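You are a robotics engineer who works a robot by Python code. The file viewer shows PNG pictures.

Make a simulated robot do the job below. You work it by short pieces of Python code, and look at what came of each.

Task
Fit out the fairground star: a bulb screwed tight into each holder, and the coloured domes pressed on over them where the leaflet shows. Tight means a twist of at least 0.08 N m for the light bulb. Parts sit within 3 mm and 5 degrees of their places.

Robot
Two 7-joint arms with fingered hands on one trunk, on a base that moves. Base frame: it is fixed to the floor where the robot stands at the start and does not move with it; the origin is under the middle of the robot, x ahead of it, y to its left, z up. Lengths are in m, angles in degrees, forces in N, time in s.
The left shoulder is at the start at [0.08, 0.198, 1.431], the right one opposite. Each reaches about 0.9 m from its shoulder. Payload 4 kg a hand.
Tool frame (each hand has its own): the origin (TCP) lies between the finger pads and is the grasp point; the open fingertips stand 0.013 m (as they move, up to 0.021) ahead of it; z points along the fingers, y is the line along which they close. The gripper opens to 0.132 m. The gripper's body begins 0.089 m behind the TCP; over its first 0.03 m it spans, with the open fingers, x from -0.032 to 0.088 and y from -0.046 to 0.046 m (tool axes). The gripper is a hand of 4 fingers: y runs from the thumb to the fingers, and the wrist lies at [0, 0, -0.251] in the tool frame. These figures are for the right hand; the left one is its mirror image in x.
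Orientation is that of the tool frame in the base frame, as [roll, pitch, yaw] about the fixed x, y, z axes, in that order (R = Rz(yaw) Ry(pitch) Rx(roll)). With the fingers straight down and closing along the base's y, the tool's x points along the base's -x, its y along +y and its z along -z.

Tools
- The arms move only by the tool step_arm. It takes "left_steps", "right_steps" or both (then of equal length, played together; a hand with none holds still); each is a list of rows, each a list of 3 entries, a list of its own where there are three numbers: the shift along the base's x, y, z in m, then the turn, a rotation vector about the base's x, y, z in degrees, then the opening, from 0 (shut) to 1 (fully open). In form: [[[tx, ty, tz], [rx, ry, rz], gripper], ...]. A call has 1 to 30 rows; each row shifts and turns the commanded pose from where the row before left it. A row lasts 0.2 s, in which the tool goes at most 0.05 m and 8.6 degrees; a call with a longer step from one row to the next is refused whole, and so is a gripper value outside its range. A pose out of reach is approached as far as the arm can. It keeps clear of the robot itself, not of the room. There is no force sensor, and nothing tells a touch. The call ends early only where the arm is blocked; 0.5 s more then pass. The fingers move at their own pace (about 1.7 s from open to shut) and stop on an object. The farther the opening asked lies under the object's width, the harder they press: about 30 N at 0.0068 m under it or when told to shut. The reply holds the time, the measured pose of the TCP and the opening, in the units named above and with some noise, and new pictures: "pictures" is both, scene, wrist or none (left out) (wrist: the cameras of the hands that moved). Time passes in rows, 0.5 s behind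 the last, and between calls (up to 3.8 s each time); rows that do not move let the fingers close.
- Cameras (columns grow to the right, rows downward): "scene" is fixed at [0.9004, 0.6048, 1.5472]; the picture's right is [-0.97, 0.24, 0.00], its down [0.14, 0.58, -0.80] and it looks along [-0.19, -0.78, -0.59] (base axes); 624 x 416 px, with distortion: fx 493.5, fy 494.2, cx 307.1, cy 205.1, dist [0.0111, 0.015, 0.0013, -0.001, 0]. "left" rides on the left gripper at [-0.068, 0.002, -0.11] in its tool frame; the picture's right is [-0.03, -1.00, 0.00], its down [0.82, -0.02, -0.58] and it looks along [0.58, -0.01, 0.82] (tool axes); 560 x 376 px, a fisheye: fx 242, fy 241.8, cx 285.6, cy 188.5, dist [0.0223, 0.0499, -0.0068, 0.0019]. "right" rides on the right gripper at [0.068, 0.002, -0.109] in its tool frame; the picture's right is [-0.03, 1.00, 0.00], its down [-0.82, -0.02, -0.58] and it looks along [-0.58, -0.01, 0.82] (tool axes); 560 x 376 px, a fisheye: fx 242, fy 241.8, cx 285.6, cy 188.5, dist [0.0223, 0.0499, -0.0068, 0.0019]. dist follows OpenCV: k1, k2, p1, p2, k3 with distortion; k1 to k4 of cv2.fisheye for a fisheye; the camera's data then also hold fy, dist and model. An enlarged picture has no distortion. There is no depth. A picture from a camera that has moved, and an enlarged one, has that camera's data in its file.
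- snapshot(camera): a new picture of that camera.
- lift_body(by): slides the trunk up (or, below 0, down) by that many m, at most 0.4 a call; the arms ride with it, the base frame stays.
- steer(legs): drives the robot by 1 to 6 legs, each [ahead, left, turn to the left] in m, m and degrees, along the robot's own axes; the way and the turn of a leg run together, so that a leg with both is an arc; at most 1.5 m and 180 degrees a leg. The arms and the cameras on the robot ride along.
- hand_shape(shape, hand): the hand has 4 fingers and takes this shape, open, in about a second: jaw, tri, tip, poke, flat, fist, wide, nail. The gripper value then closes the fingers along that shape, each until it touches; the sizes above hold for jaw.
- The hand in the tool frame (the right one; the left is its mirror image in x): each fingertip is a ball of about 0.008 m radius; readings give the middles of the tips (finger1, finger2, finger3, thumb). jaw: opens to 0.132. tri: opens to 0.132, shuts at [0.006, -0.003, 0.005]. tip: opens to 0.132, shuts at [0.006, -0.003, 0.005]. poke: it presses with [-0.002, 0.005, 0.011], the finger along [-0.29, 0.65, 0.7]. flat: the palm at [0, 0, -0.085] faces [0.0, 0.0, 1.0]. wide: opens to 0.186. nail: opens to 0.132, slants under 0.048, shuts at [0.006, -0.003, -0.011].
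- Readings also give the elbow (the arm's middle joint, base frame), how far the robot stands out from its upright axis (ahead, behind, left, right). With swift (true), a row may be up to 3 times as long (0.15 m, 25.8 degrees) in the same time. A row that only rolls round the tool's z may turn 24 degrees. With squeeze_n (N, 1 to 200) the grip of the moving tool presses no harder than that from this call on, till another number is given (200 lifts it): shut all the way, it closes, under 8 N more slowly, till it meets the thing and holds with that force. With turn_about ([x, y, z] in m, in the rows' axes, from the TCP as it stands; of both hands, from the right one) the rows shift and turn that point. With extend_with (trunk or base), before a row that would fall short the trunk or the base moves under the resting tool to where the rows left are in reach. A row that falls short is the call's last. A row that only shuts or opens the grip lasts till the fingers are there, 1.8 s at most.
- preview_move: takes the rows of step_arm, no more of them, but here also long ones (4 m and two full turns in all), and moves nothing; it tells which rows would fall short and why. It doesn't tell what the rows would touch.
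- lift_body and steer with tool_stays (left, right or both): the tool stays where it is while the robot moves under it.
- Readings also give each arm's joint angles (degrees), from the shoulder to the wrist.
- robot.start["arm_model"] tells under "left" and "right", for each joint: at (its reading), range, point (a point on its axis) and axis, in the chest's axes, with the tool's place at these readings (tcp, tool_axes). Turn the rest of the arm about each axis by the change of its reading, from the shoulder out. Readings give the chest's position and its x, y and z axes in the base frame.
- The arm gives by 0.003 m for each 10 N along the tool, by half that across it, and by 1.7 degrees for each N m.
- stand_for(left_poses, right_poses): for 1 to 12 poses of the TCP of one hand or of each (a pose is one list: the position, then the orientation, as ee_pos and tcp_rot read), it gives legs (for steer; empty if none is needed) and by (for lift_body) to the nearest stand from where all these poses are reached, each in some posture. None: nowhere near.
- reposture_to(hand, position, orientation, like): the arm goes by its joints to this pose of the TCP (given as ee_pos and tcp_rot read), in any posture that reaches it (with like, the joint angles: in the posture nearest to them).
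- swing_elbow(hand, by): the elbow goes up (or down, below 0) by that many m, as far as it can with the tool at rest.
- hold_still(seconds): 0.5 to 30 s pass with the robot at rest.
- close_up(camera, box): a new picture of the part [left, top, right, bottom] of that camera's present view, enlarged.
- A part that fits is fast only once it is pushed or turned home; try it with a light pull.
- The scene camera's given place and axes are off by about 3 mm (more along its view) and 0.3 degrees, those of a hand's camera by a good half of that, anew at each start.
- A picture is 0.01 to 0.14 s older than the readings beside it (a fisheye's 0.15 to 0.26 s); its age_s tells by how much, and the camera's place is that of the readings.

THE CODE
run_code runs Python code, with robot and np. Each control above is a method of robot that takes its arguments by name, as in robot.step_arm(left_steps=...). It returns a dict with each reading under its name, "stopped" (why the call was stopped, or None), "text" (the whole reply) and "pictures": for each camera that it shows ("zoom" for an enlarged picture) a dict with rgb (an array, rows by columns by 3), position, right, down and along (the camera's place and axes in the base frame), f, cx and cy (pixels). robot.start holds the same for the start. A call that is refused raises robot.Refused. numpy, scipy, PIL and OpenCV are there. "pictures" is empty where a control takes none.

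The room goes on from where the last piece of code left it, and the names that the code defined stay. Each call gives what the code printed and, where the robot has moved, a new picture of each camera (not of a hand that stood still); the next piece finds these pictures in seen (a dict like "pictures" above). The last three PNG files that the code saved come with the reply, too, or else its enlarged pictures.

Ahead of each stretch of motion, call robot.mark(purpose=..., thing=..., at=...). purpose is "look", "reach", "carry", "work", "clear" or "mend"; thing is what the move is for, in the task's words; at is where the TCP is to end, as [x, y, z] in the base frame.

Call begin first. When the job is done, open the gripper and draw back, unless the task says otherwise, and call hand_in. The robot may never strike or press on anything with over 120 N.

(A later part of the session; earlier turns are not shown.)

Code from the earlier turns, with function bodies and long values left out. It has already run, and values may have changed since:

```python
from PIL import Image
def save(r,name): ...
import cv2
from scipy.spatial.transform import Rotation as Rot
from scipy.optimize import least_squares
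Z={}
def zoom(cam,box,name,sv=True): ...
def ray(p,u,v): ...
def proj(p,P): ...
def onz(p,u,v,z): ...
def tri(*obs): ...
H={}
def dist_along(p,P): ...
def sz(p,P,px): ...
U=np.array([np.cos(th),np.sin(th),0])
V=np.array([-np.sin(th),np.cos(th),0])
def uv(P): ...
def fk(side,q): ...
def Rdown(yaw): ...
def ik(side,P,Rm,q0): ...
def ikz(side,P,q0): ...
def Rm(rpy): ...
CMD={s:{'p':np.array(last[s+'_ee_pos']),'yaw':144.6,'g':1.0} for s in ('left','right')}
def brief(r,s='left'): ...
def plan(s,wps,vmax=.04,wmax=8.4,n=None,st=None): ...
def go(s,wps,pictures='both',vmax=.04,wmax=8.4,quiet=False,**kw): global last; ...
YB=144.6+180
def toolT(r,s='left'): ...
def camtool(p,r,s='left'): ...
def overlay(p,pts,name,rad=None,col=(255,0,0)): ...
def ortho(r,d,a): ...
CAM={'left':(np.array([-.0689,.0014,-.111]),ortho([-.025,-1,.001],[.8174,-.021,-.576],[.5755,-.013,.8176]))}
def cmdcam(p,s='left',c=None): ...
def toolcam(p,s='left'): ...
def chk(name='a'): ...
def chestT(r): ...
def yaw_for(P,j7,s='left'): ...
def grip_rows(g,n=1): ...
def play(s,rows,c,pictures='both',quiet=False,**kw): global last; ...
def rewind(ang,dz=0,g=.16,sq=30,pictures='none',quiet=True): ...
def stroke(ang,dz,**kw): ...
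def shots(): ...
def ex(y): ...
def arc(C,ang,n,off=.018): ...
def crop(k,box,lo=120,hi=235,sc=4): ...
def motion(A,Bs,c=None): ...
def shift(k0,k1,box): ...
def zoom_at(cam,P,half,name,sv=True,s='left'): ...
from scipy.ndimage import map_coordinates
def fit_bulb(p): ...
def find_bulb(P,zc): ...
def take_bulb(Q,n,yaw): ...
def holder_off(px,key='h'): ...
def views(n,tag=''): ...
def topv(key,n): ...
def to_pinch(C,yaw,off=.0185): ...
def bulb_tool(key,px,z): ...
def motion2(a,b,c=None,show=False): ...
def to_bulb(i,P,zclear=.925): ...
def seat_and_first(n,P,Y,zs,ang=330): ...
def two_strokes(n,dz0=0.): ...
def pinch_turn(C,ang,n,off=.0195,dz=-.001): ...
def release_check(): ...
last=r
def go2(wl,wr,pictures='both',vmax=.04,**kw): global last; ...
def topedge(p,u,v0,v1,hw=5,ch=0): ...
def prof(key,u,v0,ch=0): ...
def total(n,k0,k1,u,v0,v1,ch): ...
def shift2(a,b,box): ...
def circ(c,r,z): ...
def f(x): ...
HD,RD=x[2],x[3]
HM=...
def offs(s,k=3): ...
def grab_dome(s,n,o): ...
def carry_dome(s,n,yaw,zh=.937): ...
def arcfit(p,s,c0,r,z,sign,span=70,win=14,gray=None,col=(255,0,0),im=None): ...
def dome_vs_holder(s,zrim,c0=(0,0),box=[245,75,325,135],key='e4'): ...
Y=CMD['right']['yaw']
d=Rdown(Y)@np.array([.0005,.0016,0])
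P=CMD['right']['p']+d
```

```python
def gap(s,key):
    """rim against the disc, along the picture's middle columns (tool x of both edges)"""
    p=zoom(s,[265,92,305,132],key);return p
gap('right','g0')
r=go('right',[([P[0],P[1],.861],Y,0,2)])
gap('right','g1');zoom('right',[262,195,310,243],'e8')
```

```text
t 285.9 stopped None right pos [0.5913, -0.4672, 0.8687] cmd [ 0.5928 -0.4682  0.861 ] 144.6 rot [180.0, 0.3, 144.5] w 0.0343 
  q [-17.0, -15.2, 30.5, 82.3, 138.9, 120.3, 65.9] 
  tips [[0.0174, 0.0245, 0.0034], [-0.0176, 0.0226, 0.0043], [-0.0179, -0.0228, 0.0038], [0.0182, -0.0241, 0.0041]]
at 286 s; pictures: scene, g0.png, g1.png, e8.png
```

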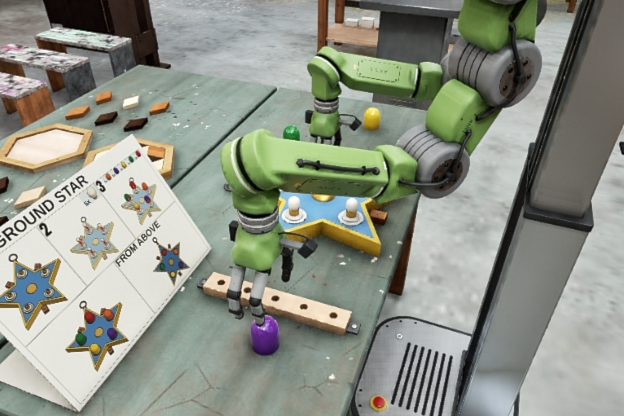

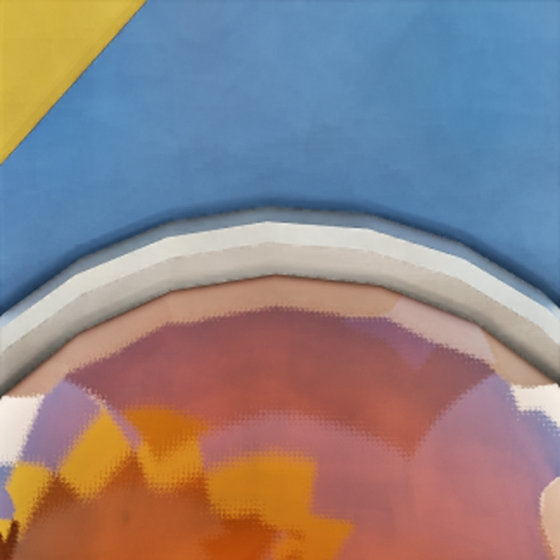

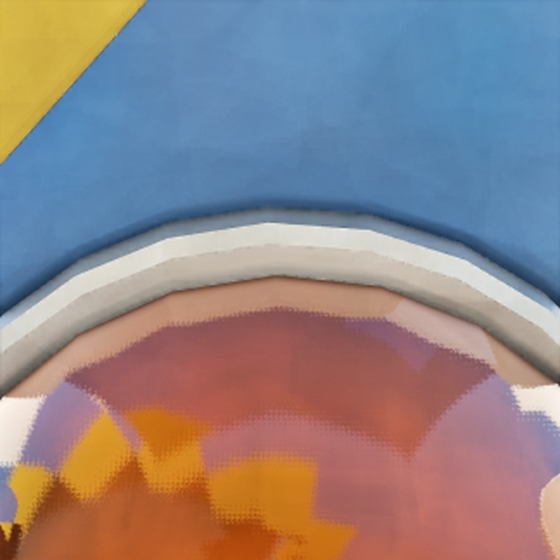

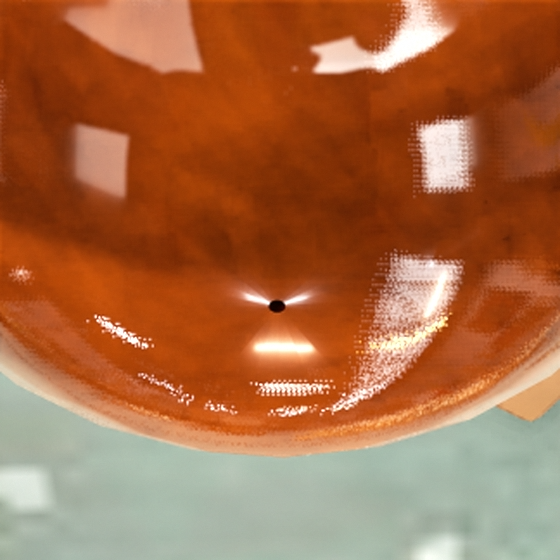

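```python
r=go('right',[([P[0],P[1],.8712],Y,0,3)],pictures='none')
gap('right','g2');zoom('right',[262,195,310,243],'e9')
```

```text
t 286.7 stopped None right pos [0.5912, -0.4672, 0.8696] cmd [ 0.5928 -0.4682  0.8712] 144.6 rot [-179.9, -0.1, 144.4] w 0.0343 
  q [-17.2, -15.7, 31.1, 82.7, 138.2, 121.4, 65.4] 
  tips [[0.0175, 0.0245, 0.0039], [-0.0176, 0.0226, 0.0043], [-0.0179, -0.0228, 0.0038], [0.0182, -0.0241, 0.0041]]
at 287 s; pictures: scene, g2.png, e9.png
```

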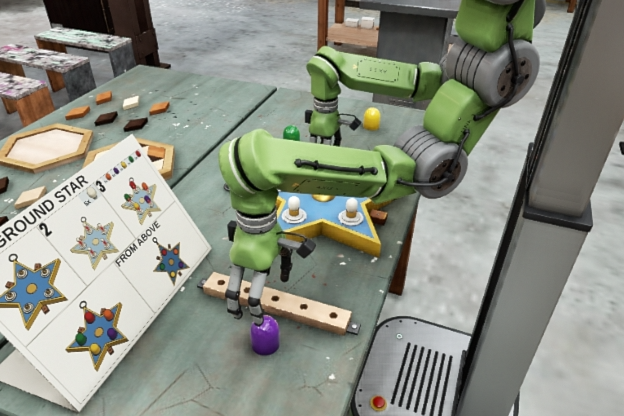

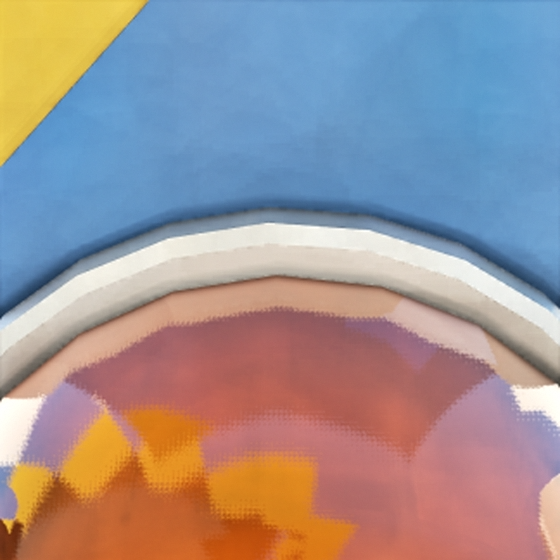

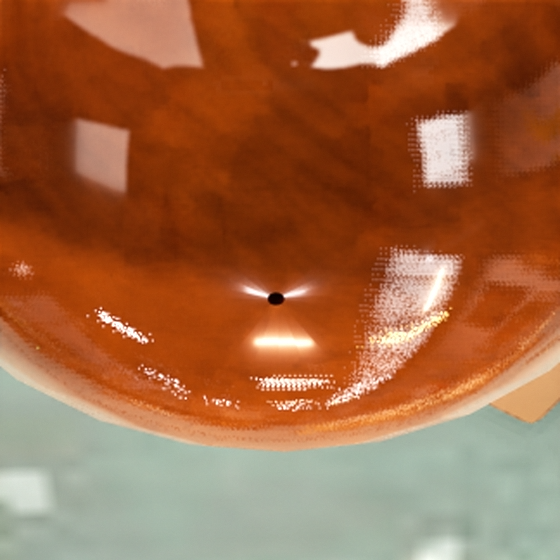

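```python
robot.mark(purpose='clear',thing='orange dome',at=[P[0],P[1],.94])
c=dict(CMD['right']);c['g']=.5
r=play('right',grip_rows(.5),c,pictures='none')
zoom('right',[215,85,355,245],'e6')
def find_apex(p,guess,rad=60):
    g=cv2.GaussianBlur(p['rgb'].astype(np.float32).max(2),(0,0),1.3);bg=cv2.medianBlur(p['rgb'].max(2),15).astype(np.float32)
    s_=(bg-g)/(bg+20);m=np.zeros_like(s_);cv2.circle(m,(int(guess[0]),int(guess[1])),rad,1,-1)
    v,u=np.unravel_index(np.argmax(s_*m),s_.shape);return u,v,float(s_[v,u])
zoom('left',[239,75,319,155],'f1')
```

```text
t 288.0 stopped None right pos [0.5911, -0.4663, 0.871] cmd [ 0.5928 -0.4682  0.8712] 144.6 rot [180.0, -0.1, 144.4] w 0.0651 
  q [-17.2, -15.8, 31.1, 82.8, 138.2, 121.5, 65.5] 
  tips [[0.0182, 0.0413, 0.0048], [-0.0186, 0.0411, 0.0054], [-0.018, -0.0417, 0.0047], [0.0185, -0.041, 0.0055]]
at 288 s; pictures: scene, right, e6.png, f1.png
```

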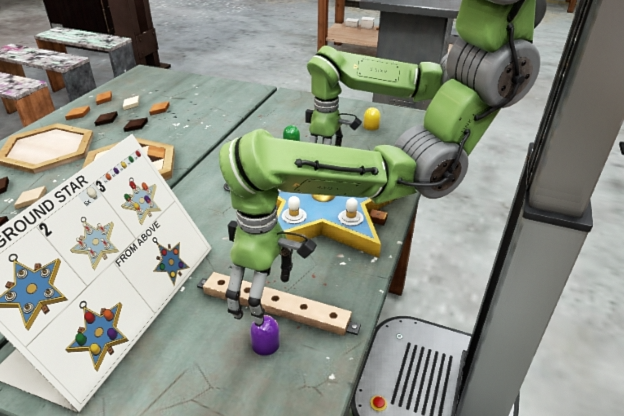

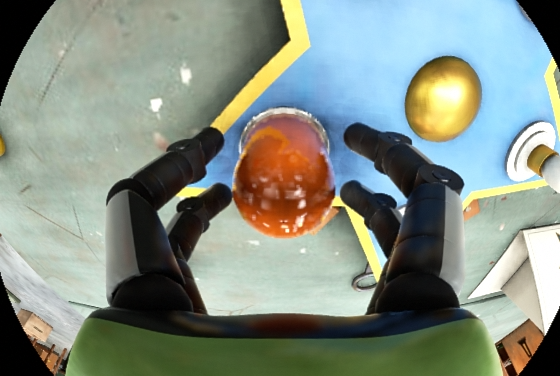

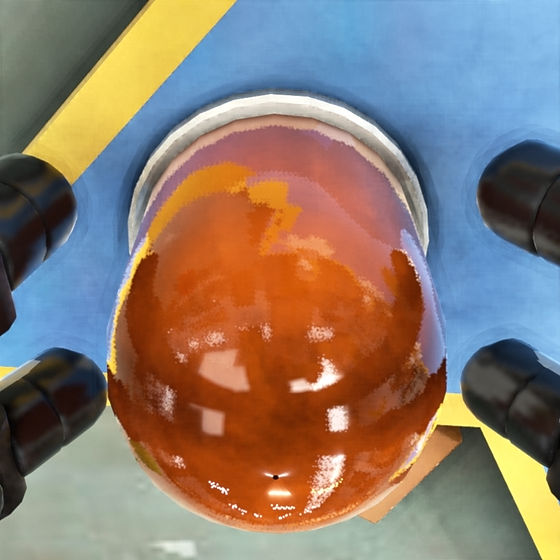

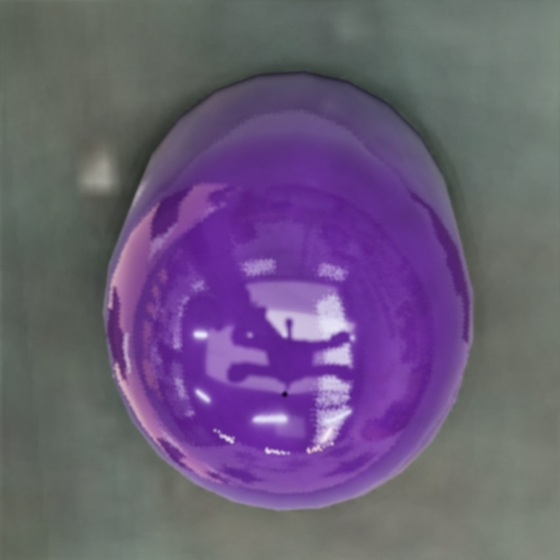

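```python
o=onz(toolcam(Z['f1']),285,394,last['left_ee_pos'][2]-.797-HD)-[.0008,0,0];print(o)
cl=CMD['left'];Q=cl['p']+Rdown(cl['yaw'])@np.array([o[0],o[1],0]);cr=CMD['right']
Dy=np.array([.3527,-.7451,0])+(np.array([.5104,-.8044,0])-[.5036,-.8014,0])*.7
robot.mark(purpose='reach',thing='purple dome and yellow dome',at=[Q[0],Q[1],.827])
r=go2([([Q[0],Q[1],.87],YB,.55,4),([Q[0],Q[1],.8275],YB,.45,4),([Q[0],Q[1],.8275],YB,0,1),([Q[0],Q[1],.8275],YB,0,5)],
      [([*cr['p'][:2],.935],144.6,.55,2),([*(cr['p']+.95*(Dy-cr['p']))[:2],.945],144.6,.65),([Dy[0],Dy[1],.94],144.6,.65,2)],squeeze_n=25)
zoom('right',[246,72,326,152],'d1')
```

```text
[0.00399326 0.00507021 0.07886769]
t 291.5 stopped None left pos [0.8327, 0.0169, 0.8283] cmd [0.8361 0.0158 0.8275] 324.6 rot [-180.0, -0.2, -35.2] w 0.0348 
  q [45.0, -8.6, 16.8, 83.7, 143.7, 111.9, 8.7] 
  tips [[-0.0184, 0.0242, 0.0041], [0.0177, 0.0224, 0.0032], [0.0183, -0.0241, 0.0038], [-0.0194, -0.024, 0.0046]]
t 291.5 stopped None right pos [0.3559, -0.7456, 0.941] cmd [ 0.3575 -0.7472  0.94  ] 144.6 rot [180.0, -0.1, 144.4] w 0.0846 
  q [41.6, -11.8, 46.7, 69.5, 131.9, 131.6, 0.4] 
  tips [[0.0173, 0.0503, 0.0045], [-0.0174, 0.0499, 0.0046], [-0.0176, -0.0503, 0.0054], [0.0178, -0.0497, 0.0051]]
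at 292 s; pictures: scene, right, left, d1.png
```

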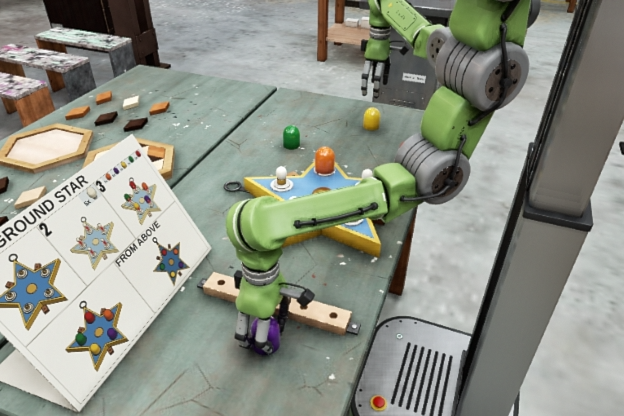

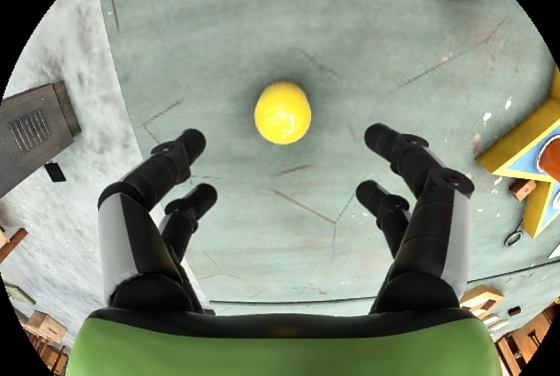

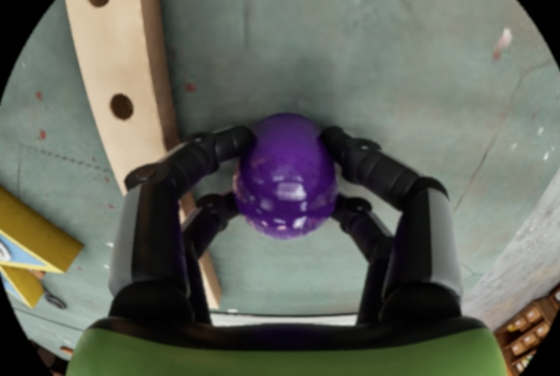

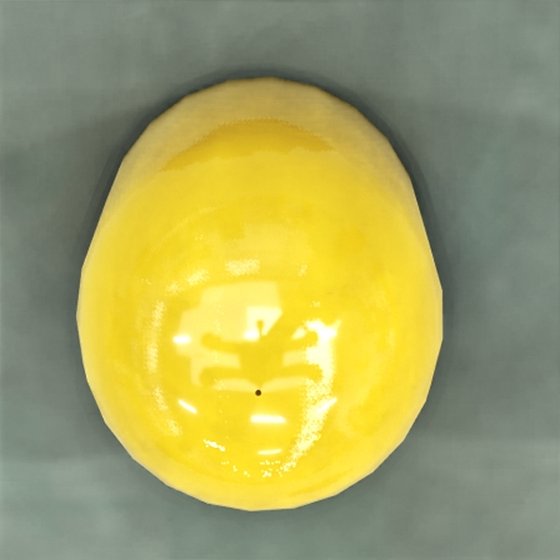

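```python
def carry_dome(s,n,yaw,zh=.940,zt=.952):
    c=CMD[s];Q=c['p'].copy();P=HM[n]-offs(s)*.6
    robot.mark(purpose='carry',thing=n+' dome',at=[P[0],P[1],.872])
    return go(s,[(Q+[0,0,.035],c['yaw'],0,2),([*(Q+.17*(P-Q))[:2],zt-.012],c['yaw']+.17*(yaw-c['yaw']),0),([*(Q+.45*(P-Q))[:2],zt],c['yaw']+.45*(yaw-c['yaw']),0),([*(Q+.97*(P-Q))[:2],zt],yaw,0),([P[0],P[1],zh+.004],yaw,0),([P[0],P[1],zh],yaw,0)])
r=carry_dome('left','purple',270.)
ZR=.8283-.797
d=dome_vs_holder('left',ZR);zoom('left',[262,195,310,243],'e5');zoom_at('scene',H['purple']+[0,0,.035],38,'e2')
```

```text
t 296.4 stopped None left pos [0.5112, -0.3618, 0.9395] cmd [ 0.5133 -0.3633  0.94  ] 270.0 rot [179.8, 0.0, -89.4] w 0.0348 
  q [-51.7, -15.3, 27.1, 99.5, 122.6, 144.7, 30.3] 
  tips [[-0.0186, 0.0228, 0.0043], [0.0177, 0.0224, 0.0032], [0.0182, -0.0225, 0.0037], [-0.0194, -0.024, 0.0046]]
holder [0.76 0.38] 0.18 rim [ 1.08 -0.54] 0.09 move mm [ -1.16   0.31 -68.4 ]
at 296 s; pictures: scene, left, e4.png, e5.png, e2.png
```

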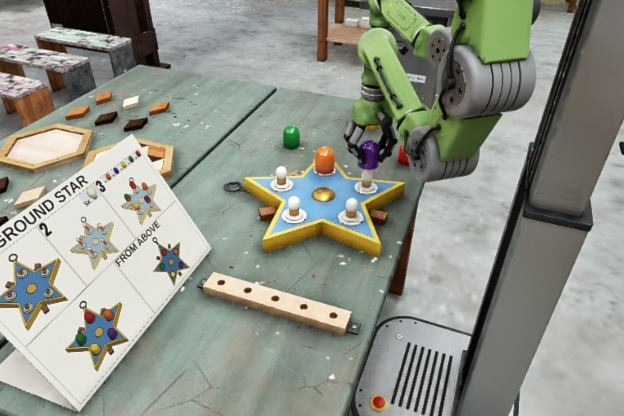

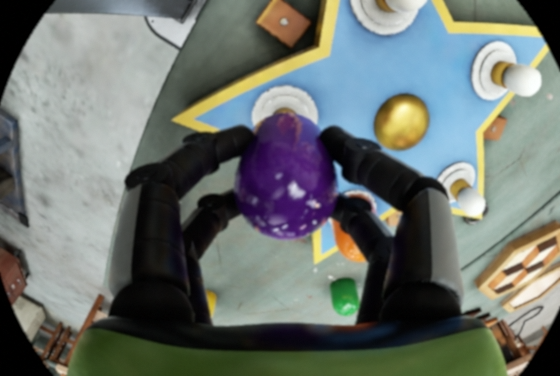

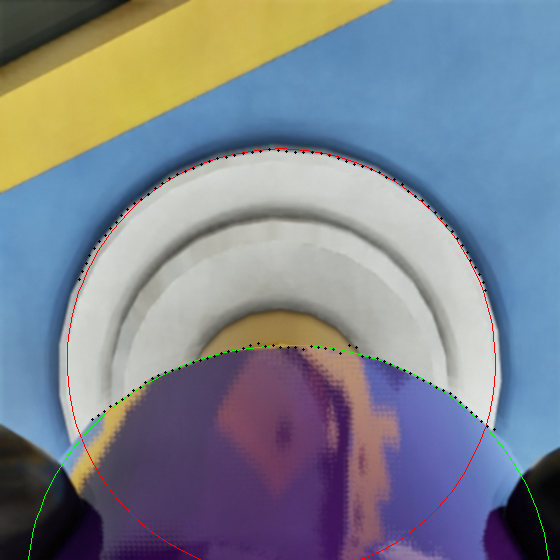

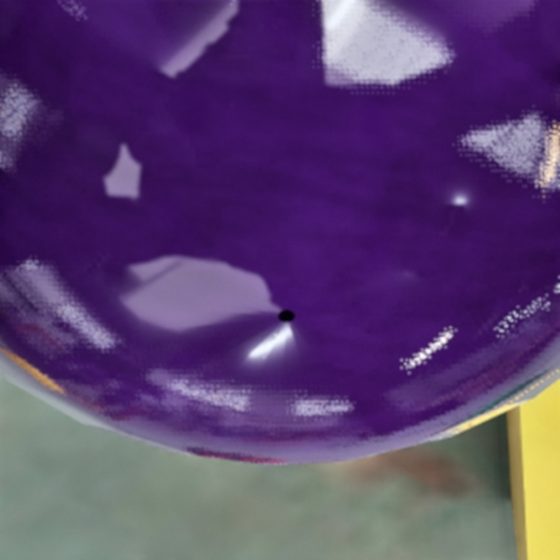

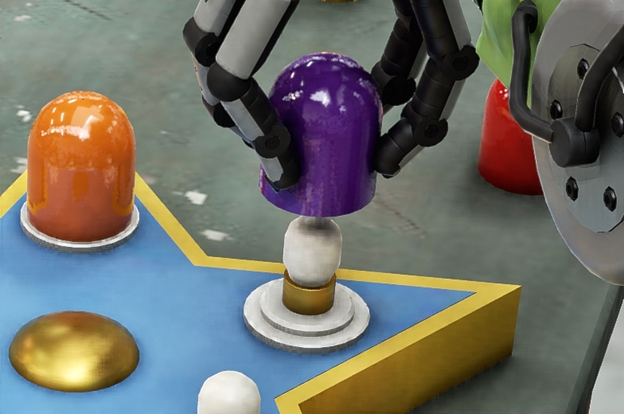

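```python
def rim_pose(s,rim_c,zr0,apex_px,key='e5'):
    t,Rc=CAM[s];sg=1 if s=='right' else -1
    edge=np.array([rim_c[0]+sg*.026,rim_c[1],zr0])
    def f(z):
        e=t+(edge-t)*(z-t[2])/(zr0-t[2]);a=onz(toolcam(Z[key],s),*apex_px,z-HD);return e-[sg*.026,0,0],a
    z=least_squares(lambda z:[(f(z[0])[0][0]-f(z[0])[1][0])*1e3],[zr0],x_scale=.001).x[0]
    e,a=f(z);print('rim',(e*1e3).round(2),'apex',(a*1e3).round(2));return e
def holder_only(s,box=[235,80,335,160]):
    p=zoom(s,box,'e4',False);im=p['rgb'].copy();t,R=toolT(last,s)
    hc,e1=arcfit(p,s,(0,0),.0289,t[2]-.8398,1,span=55,im=im);Image.fromarray(im).save('e4.png');print('holder',(hc*1e3).round(2),round(e1,2));return hc
rim=rim_pose('left',(.00108,-.00054),ZR,(287,316))
P=CMD['left']['p']+[d[0],d[1]-.0003,0];Y=270.
r=go('left',[([P[0],P[1],.925],Y,0),([P[0],P[1],.885],Y,0,3),([P[0],P[1],.880],Y,0,2)])
hc=holder_only('left');zoom_at('scene',H['purple']+[0,0,-.005],22,'e2')
```

```text
rim [-1.1  -0.44 24.26] apex [ -1.1   -0.7  -39.37]
t 298.1 stopped None left pos [0.5099, -0.3619, 0.8808] cmd [ 0.5122 -0.3633  0.88  ] 270.0 rot [179.8, 0.0, -89.4] w 0.0348 
  q [-51.9, -11.6, 16.6, 97.0, 134.8, 127.4, 42.7] 
  tips [[-0.0186, 0.0228, 0.0043], [0.0177, 0.0224, 0.0032], [0.0182, -0.0225, 0.0037], [-0.0194, -0.024, 0.0046]]
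holder [ 2.16 -0.85] 0.14
at 298 s; pictures: scene, left, e4.png, e2.png
```

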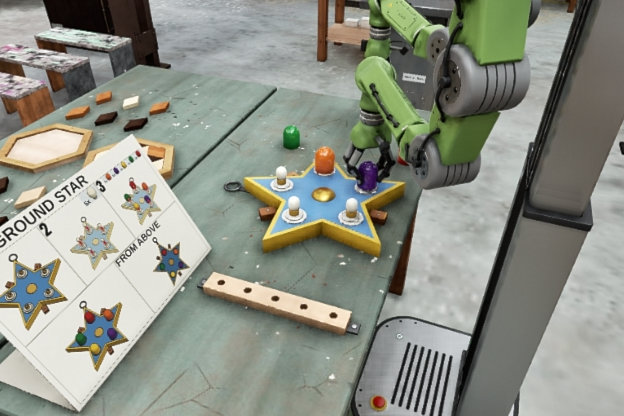

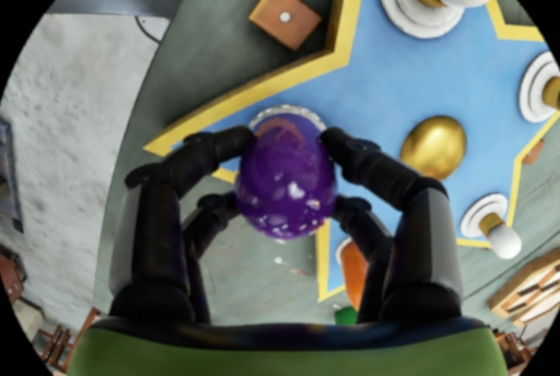

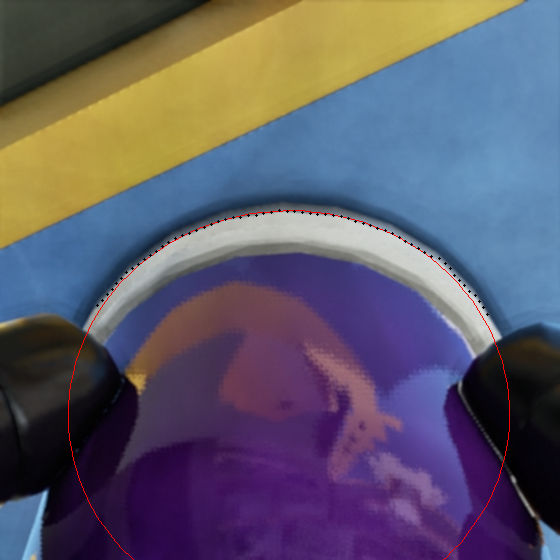

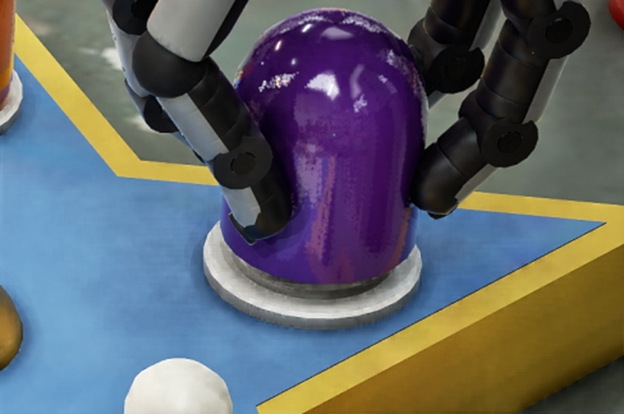

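```python
P=CMD['left']['p']+Rdown(Y)@np.array([.0027,-.00035,0])
robot.mark(purpose='work',thing='purple dome',at=[P[0],P[1],.869])
r=go('left',[([P[0],P[1],.878],Y,0),([P[0],P[1],.8615],Y,0,6)])
gap('left','g0');zoom_at('scene',H['purple']+[0,0,-.005],22,'e2')
```

```text
t 299.8 stopped None left pos [0.5097, -0.3625, 0.8702] cmd [ 0.5125 -0.366   0.8615] 270.0 rot [-180.0, -0.3, -89.4] w 0.0354 
  q [-51.8, -10.5, 15.1, 95.6, 136.7, 124.2, 44.6] 
  tips [[-0.0186, 0.0228, 0.0043], [0.0177, 0.0224, 0.0032], [0.0182, -0.0225, 0.0037], [-0.0194, -0.024, 0.0046]]
at 300 s; pictures: scene, left, g0.png, e2.png
```

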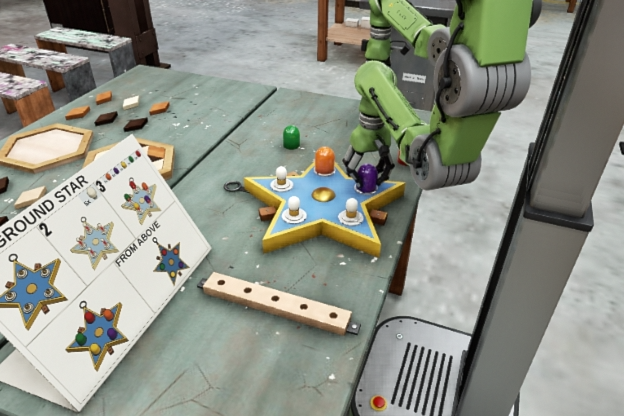

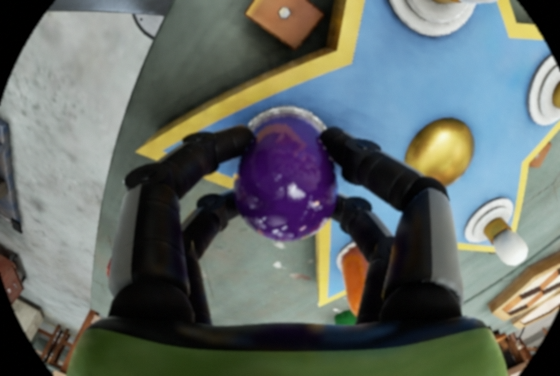

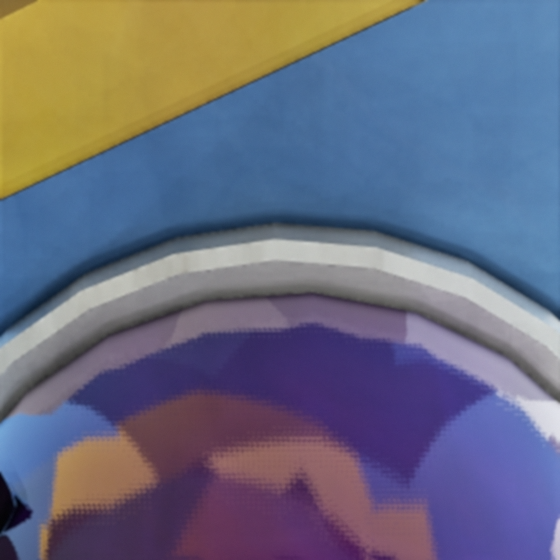

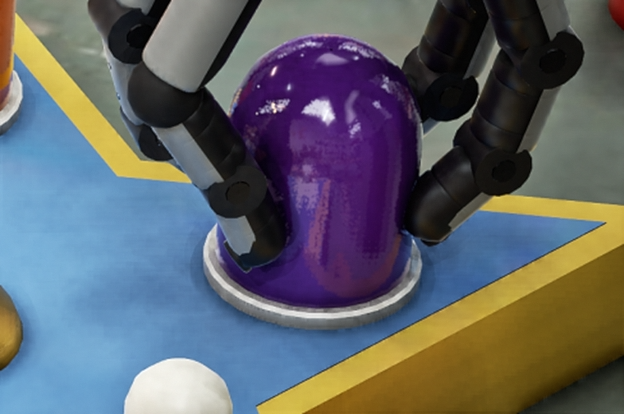

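```python
def W(u,v,z): return u*U+v*V+np.array([0,0,z])
c=CMD['left']
wl=[(c['p']+[0,0,.008],Y,.25),(c['p']+[0,0,.009],Y,.5),([*c['p'][:2],.935],Y,.55,2),(W(.68,.3,.96),300,.55),(W(.58,.53,.96),324.6,.55),(W(.42,.61,.94),350,.55)]
rows,_=plan('left',wl);print(len(rows),robot.preview_move(left_steps=rows)['text'])
p=zoom('right',[246,72,326,152],'d1');a=find_apex(p,(265,392));print(a)
oy=onz(toolcam(p,'right'),a[0],a[1],last['right_ee_pos'][2]-.797-HD);print(oy)
```

```text
24 every row is in reach
left fingertips at the last pose, as now bent (base frame): [[0.671, 0.238, 0.936], [0.707, 0.232, 0.936], [0.715, 0.277, 0.936], [0.678, 0.285, 0.936]]
(np.int64(249), np.int64(400), 0.5018014311790466)
[-0.00374291 -0.00407225  0.08006769]
at 300 s; pictures: scene, d1.png
```

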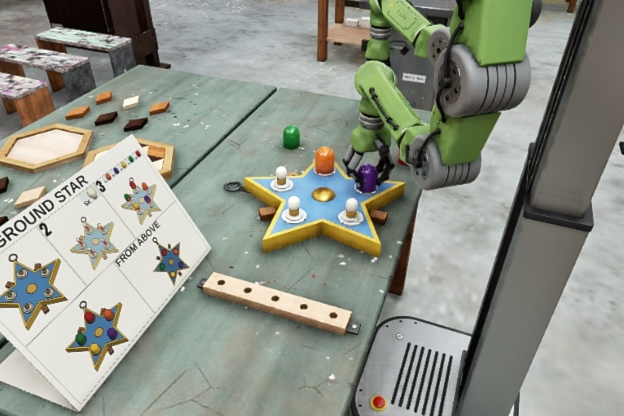

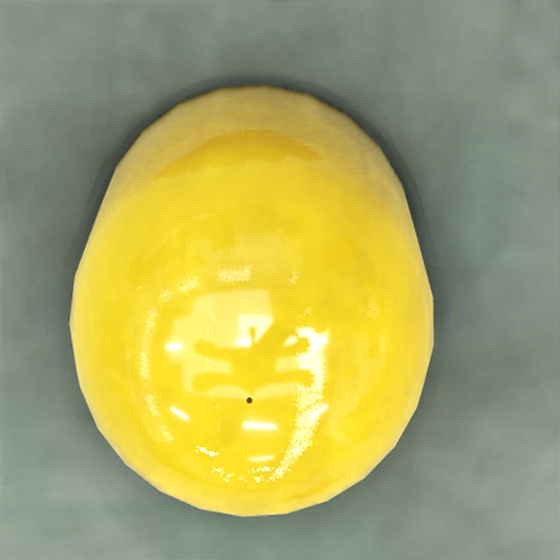

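```python
c=CMD['left'];robot.mark(purpose='clear',thing='purple dome',at=list(W(.42,.61,.94)))
rows,cn=plan('left',[(c['p']+[0,0,.0085],Y,0,2)]);cn['g']=.5
play('left',rows+grip_rows(.5),cn,pictures='none')
cr=CMD['right'];Q=cr['p']+Rdown(cr['yaw'])@np.array([oy[0],oy[1],0])
robot.mark(purpose='reach',thing='yellow dome',at=[Q[0],Q[1],.827])
r=go2([([*c['p'][:2],.935],Y,.55,2),(W(.68,.3,.96),300,.55),(W(.58,.53,.96),324.6,.7),(W(.42,.61,.94),350,1.)],
      [([Q[0],Q[1],.87],144.6,.55,5),([Q[0],Q[1],.8265],144.6,.45,5),([Q[0],Q[1],.8265],144.6,0,1)],squeeze_n=25)
zoom_at('scene',(H['purple']+H['orange'])/2,45,'e2')
```

```text
t 301.5 stopped None left pos [0.5102, -0.3648, 0.8707] cmd [ 0.5125 -0.366   0.87  ] 270.0 rot [180.0, 0.0, -89.3] w 0.0658 
  q [-51.9, -10.7, 15.3, 95.6, 136.5, 124.7, 44.3] 
  tips [[-0.0184, 0.0411, 0.0044], [0.0182, 0.0413, 0.0053], [0.0179, -0.0413, 0.0056], [-0.019, -0.0409, 0.0052]]
t 307.0 stopped None left pos [0.6928, 0.2576, 0.9404] cmd [0.6948 0.2564 0.94  ] 350 rot [179.8, 0.0, -9.7] w 0.1307 
  q [92.0, -14.6, 37.3, 85.8, 126.5, 139.5, -29.8] 
  tips [[-0.0179, 0.0747, 0.0047], [0.0183, 0.0742, 0.0052], [0.0175, -0.0739, 0.0049], [-0.0184, -0.0739, 0.0053]]
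t 307.0 stopped None right pos [0.3555, -0.7497, 0.8277] cmd [ 0.3582 -0.7527  0.8265] 144.6 rot [180.0, -0.1, 144.7] w 0.0343 
  q [41.6, -2.3, 27.8, 61.8, 146.6, 105.7, 15.0] 
  tips [[0.0179, 0.0246, 0.0049], [-0.0174, 0.0245, 0.0034], [-0.0171, -0.0231, 0.004], [0.0192, -0.0247, 0.0055]]
at 307 s; pictures: scene, right, left, e2.png
```

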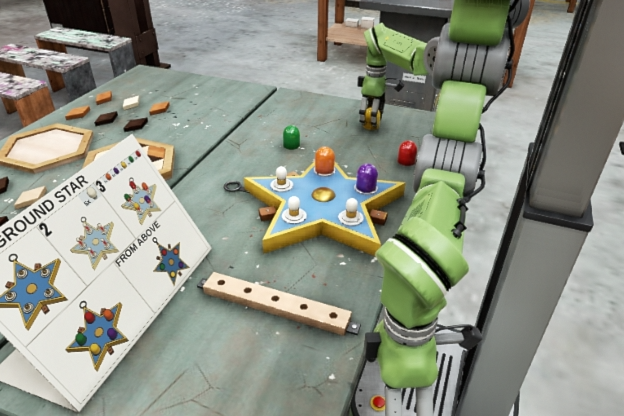

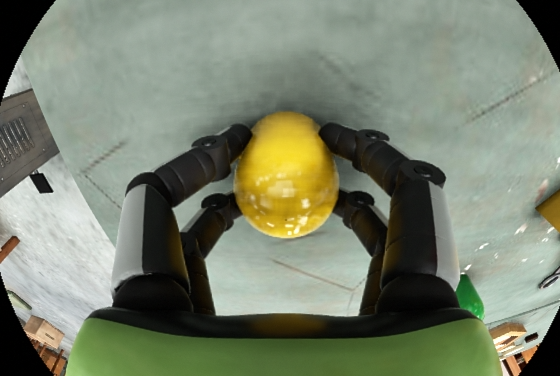

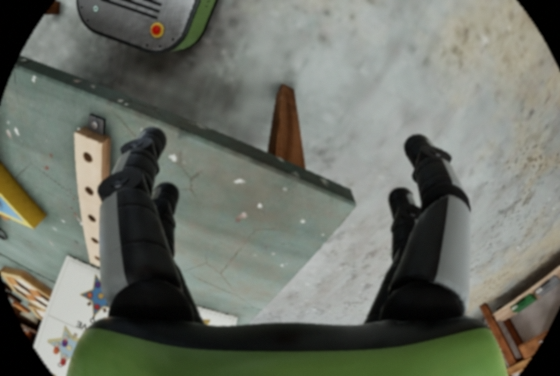

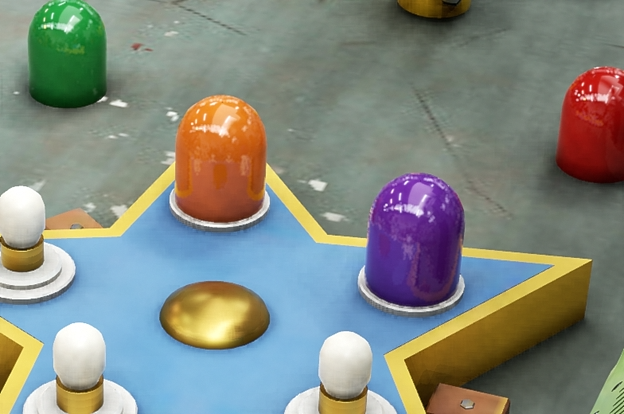

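```python
ZR=last['right_ee_pos'][2]-.797
r=carry_dome('right','yellow',240.,zt=.957)
d=dome_vs_holder('right',ZR);p=zoom('right',[262,195,310,243],'e5');print(find_apex(p,(280,290)));zoom_at('scene',H['yellow']+[0,0,.035],38,'e2')
```

```text
STOPPED t: 309.8
left_ee_pos: [0.693, 0.2574, 0.9404]
left_tcp_rot: [179.8, 0.0, -9.7]
left_width: 0.1307
left_shape: jaw
left_fingertips: [[-0.0179, 0.0747, 0.0047], [0.0183, 0.0742, 0.0052], [0.0175, -0.0739, 0.0049], [-0.0184, -0.0739, 0.0053]]
left_joint angles: [92.0, -14.9, 38.2, 85.8, 125.7, 140.7, -30.7]
left_elbow: [0.5292, 0.0121, 1.1255]
right_ee_pos: [0.4345, -0.5827, 0.9525]
right_tcp_rot: [-179.6, -0.2, 176.7]
right_width: 0.0344
right_shape: jaw
right_fingertips: [[0.0179, 0.0246, 0.0049], [-0.0174, 0.0245, 0.0034], [-0.0171, -0.0231, 0.004], [0.0186, -0.023, 0.0037]]
right_joint angles: [17.2, -37.9, 53.3, 92.7, 127.1, 137.8, -11.9]
right_elbow: [0.2514, -0.3409, 1.143]
right joints allow a turn about the tool's z of: [200.0, -30.0]
trunk travel left (down, up): [-0.838, 0.002]
robot x, y, heading: [0.3151, -0.1492, -35.5]
stands out: [0.403, 0.275, 0.639, 0.351]
chest position: [0.3166, -0.1525, 1.4287]
chest axes: [[0.8142, -0.5805, -0.001], [0.5805, 0.8142, 0.0], [0.0009, -0.0006, 1.0]]
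stopped in row 10 (right hand): the arm was blocked (arm near the robot's body); the commanded pose is now the measured one
t 309.8 stopped stopped in row 10 (right hand): the arm was blocked (arm near the robot's body); the commanded pose is now the measured one right pos [0.4345, -0.5827, 0.9525] cmd [ 0.5869 -0.2561  0.94  ] 240.0 rot [-179.6, -0.2, 176.7] w 0.0344 
  q [17.2, -37.9, 53.3, 92.7, 127.1, 137.8, -11.9] 
  tips [[0.0179, 0.0246, 0.0049], [-0.0174, 0.0245, 0.0034], [-0.0171, -0.0231, 0.004], [0.0186, -0.023, 0.0037]]
holder [-0.59 -0.16] 0.33 rim [-0.96  0.16] 0.13 move mm [ -0.71  -0.84 -81.99]
(np.int64(282), np.int64(293), 0.5816522836685181)
at 310 s; pictures: scene, right, e4.png, e5.png, e2.png
```

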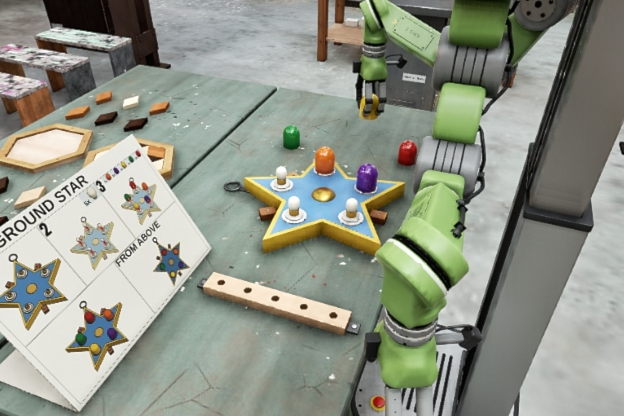

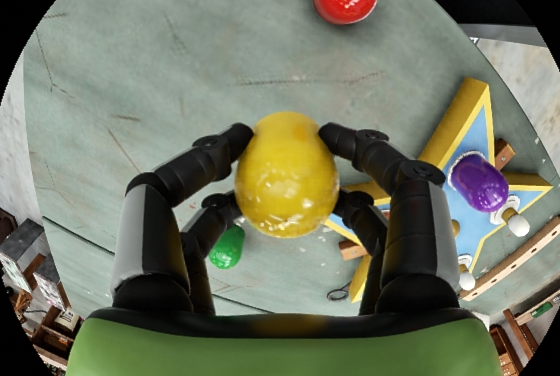

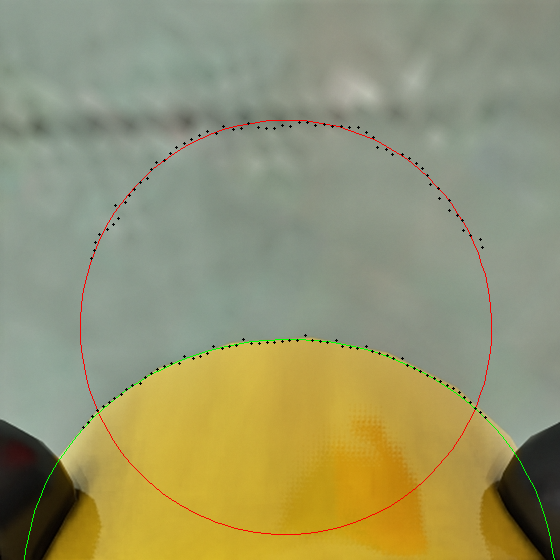

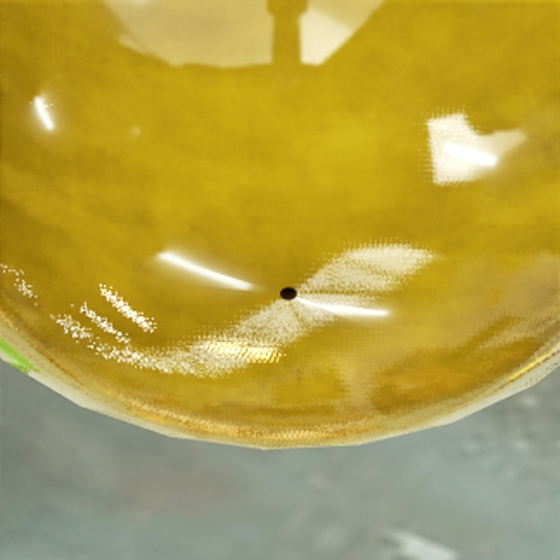

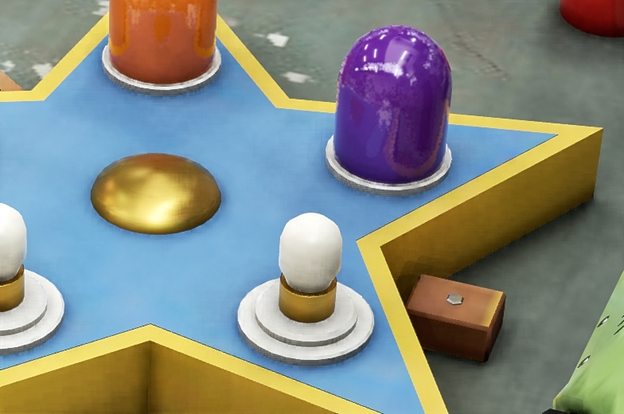

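```python
CMD['right']={'p':np.array(last['right_ee_pos']),'yaw':176.7,'g':0.}
fix=Rot.from_matrix(Rdown(176.7)@Rm(last['right_tcp_rot']).T).as_rotvec(degrees=True);print(fix,uv(CMD['right']['p']))
P=HM['yellow']+[.0012,-.0012,0]
for yaw in (240.,200.,176.7):
    wp=[(W(.76,-.12,.957),176.7+.25*(yaw-176.7),0),(W(.72,.06,.957),176.7+.7*(yaw-176.7),0),([*(P+.01*U-.006*V)[:2],.957],yaw,0),([P[0],P[1],.944],yaw,0),([P[0],P[1],.94],yaw,0),([P[0],P[1],.862],yaw,0)]
    rows,_=plan('right',wp);print(yaw,len(rows),robot.preview_move(right_steps=rows)['text'])
```

```text
[ 0.38782356 -0.22269314 -0.00069813] [ 0.691 -0.226  0.952]
240.0 16 every row is in reach
right fingertips at the last pose, as now bent (base frame): [[0.555, -0.259, 0.856], [0.574, -0.229, 0.857], [0.614, -0.252, 0.857], [0.596, -0.284, 0.858]]
200.0 16 every row is in reach
right fingertips at the last pose, as now bent (base frame): [[0.56, -0.239, 0.856], [0.595, -0.228, 0.857], [0.61, -0.271, 0.857], [0.576, -0.284, 0.858]]
176.7 16 every row is in reach
right fingertips at the last pose, as now bent (base frame): [[0.569, -0.23, 0.856], [0.605, -0.233, 0.857], [0.603, -0.279, 0.857], [0.566, -0.278, 0.858]]
at 310 s; pictures: scene
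```

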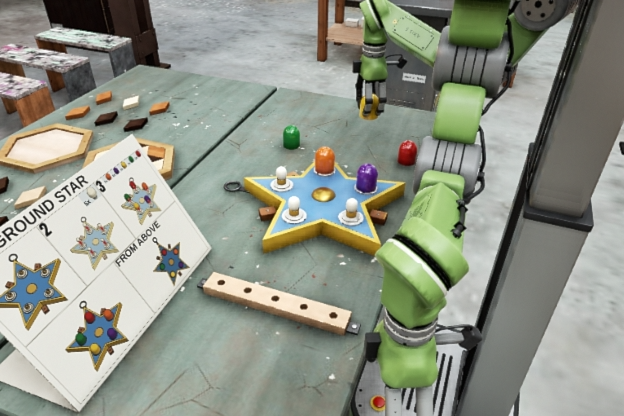

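```python
yaw=240.
wp=[(W(.76,-.12,.957),176.7+.25*(yaw-176.7),0),(W(.72,.06,.957),176.7+.7*(yaw-176.7),0),([*(P+.01*U-.006*V)[:2],.957],yaw,0),([P[0],P[1],.944],yaw,0),([P[0],P[1],.94],yaw,0)]
rows,cn=plan('right',wp)
rows[0][1]=[float(x) for x in (Rot.from_rotvec(rows[0][1],degrees=True)*Rot.from_rotvec(fix*[.9,.9,0],degrees=True)).as_rotvec(degrees=True)]
robot.mark(purpose='carry',thing='yellow dome',at=[P[0],P[1],.872])
r=play('right',rows,cn)
if not r['stopped']:
    d=dome_vs_holder('right',ZR);zoom_at('scene',H['yellow']+[0,0,.035],38,'e2')
```

```text
t 313.9 stopped None right pos [0.5851, -0.2563, 0.9386] cmd [ 0.5865 -0.2555  0.94  ] 240.0 rot [-180.0, 0.0, -120.1] w 0.0344 
  q [-53.4, -23.8, 47.1, 83.8, 128.6, 136.6, -3.6] 
  tips [[0.0182, 0.0248, 0.0045], [-0.0174, 0.0245, 0.0034], [-0.0171, -0.0231, 0.004], [0.0186, -0.023, 0.0037]]
holder [-1.77  0.97] 0.11 rim [-0.93  0.14] 0.07 move mm [ -0.3    1.15 -68.1 ]
at 314 s; pictures: scene, right, e4.png, e2.png
```

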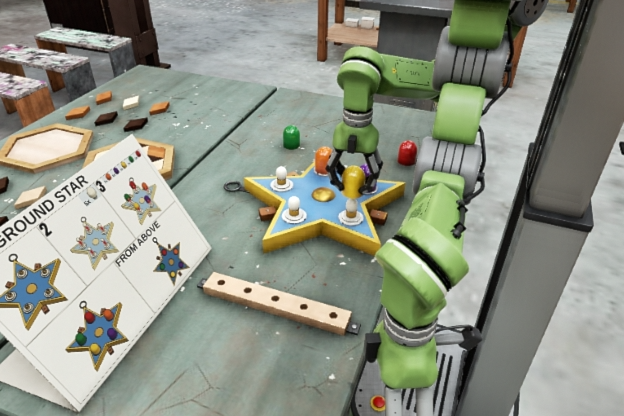

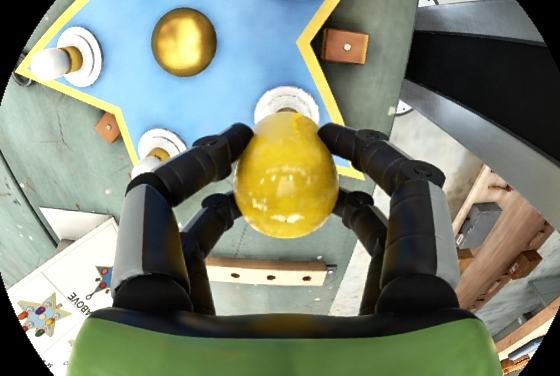

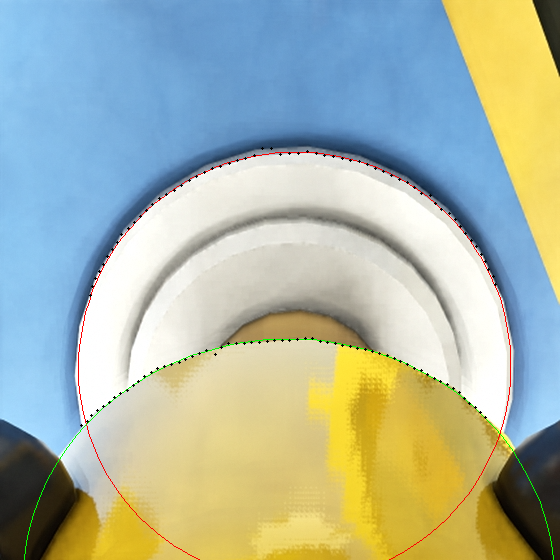

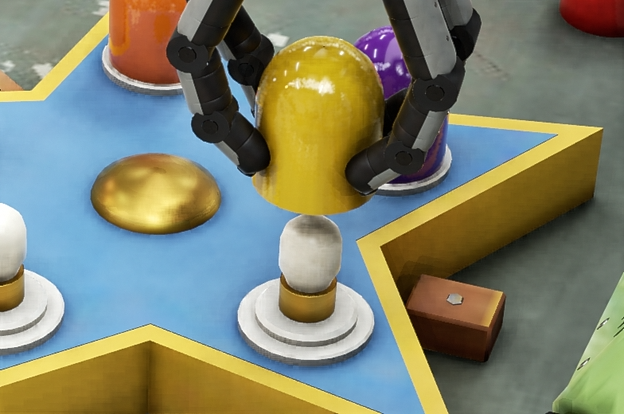

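```python
rim=rim_pose('right',(-.00093,.00014),ZR,(288,293))
def lower_dome(s,n,d):
    P=CMD[s]['p']+[d[0],d[1],0];Y=CMD[s]['yaw']
    r=go(s,[([P[0],P[1],.925],Y,0),([P[0],P[1],.885],Y,0,3),([P[0],P[1],.880],Y,0,2)])
    hc=holder_only(s);zoom_at('scene',H[n]+[0,0,-.005],22,'e2');return hc
hc=lower_dome('right','yellow',d)
```

```text
rim [ 0.13  0.18 27.22] apex [  0.13   0.37 -36.41]
t 315.6 stopped None right pos [0.5852, -0.2544, 0.8793] cmd [ 0.5862 -0.2543  0.88  ] 240.0 rot [-180.0, 0.0, -120.1] w 0.0346 
  q [-53.5, -19.5, 36.3, 82.0, 137.6, 122.6, 5.7] 
  tips [[0.0182, 0.0248, 0.0045], [-0.0174, 0.0245, 0.0034], [-0.0171, -0.0231, 0.004], [0.0186, -0.023, 0.0037]]
holder [-1.19  0.18] 0.07
at 316 s; pictures: scene, right, e4.png, e2.png
```

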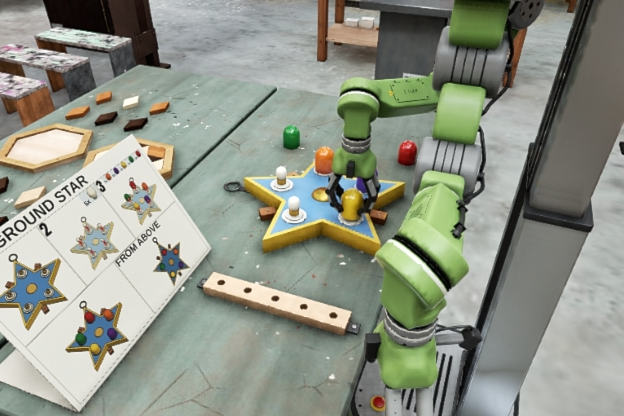

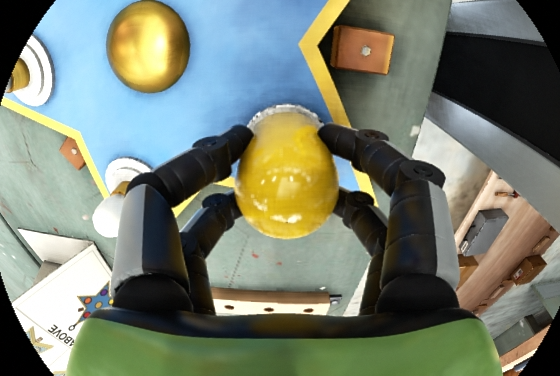

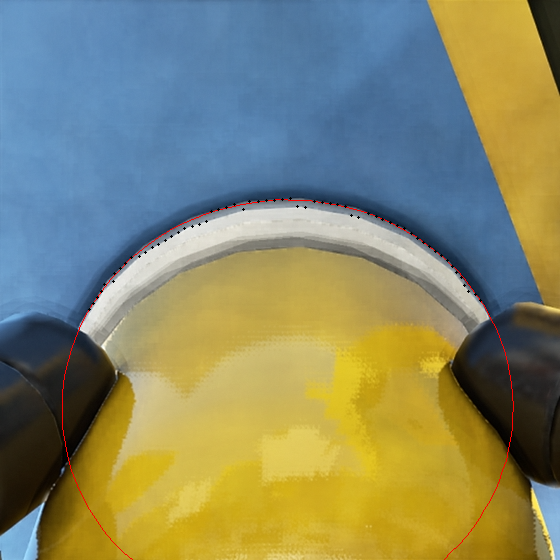

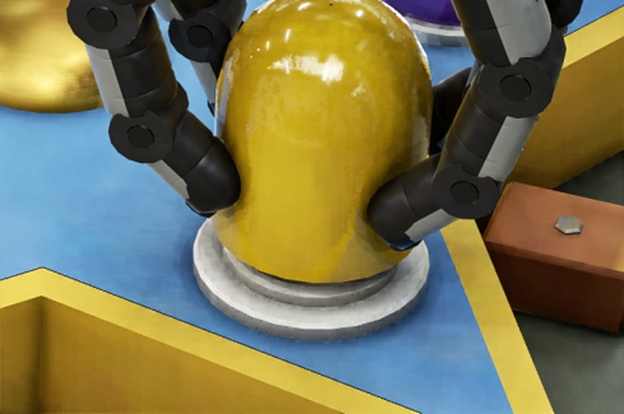

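```python
def press_dome(s,n,o,zp=.861):
    Y=CMD[s]['yaw'];P=CMD[s]['p']+Rdown(Y)@np.array([o[0],o[1],0])
    robot.mark(purpose='work',thing=n+' dome',at=[P[0],P[1],.869])
    r=go(s,[([P[0],P[1],.878],Y,0),([P[0],P[1],zp],Y,0,6)])
    gap(s,'g0');zoom_at('scene',H[n]+[0,0,-.005],22,'e2')
press_dome('right','yellow',(-.0014,0),.8605)
```

```text
t 317.2 stopped None right pos [0.5858, -0.2536, 0.87] cmd [ 0.5869 -0.2531  0.8605] 240.0 rot [-179.8, 0.3, -120.0] w 0.0344 
  q [-53.7, -18.1, 34.3, 81.0, 139.4, 119.6, 7.6] 
  tips [[0.0182, 0.0248, 0.0045], [-0.0174, 0.0245, 0.0034], [-0.0184, -0.021, 0.0037], [0.0199, -0.0229, 0.0043]]
at 317 s; pictures: scene, right, g0.png, e2.png
```

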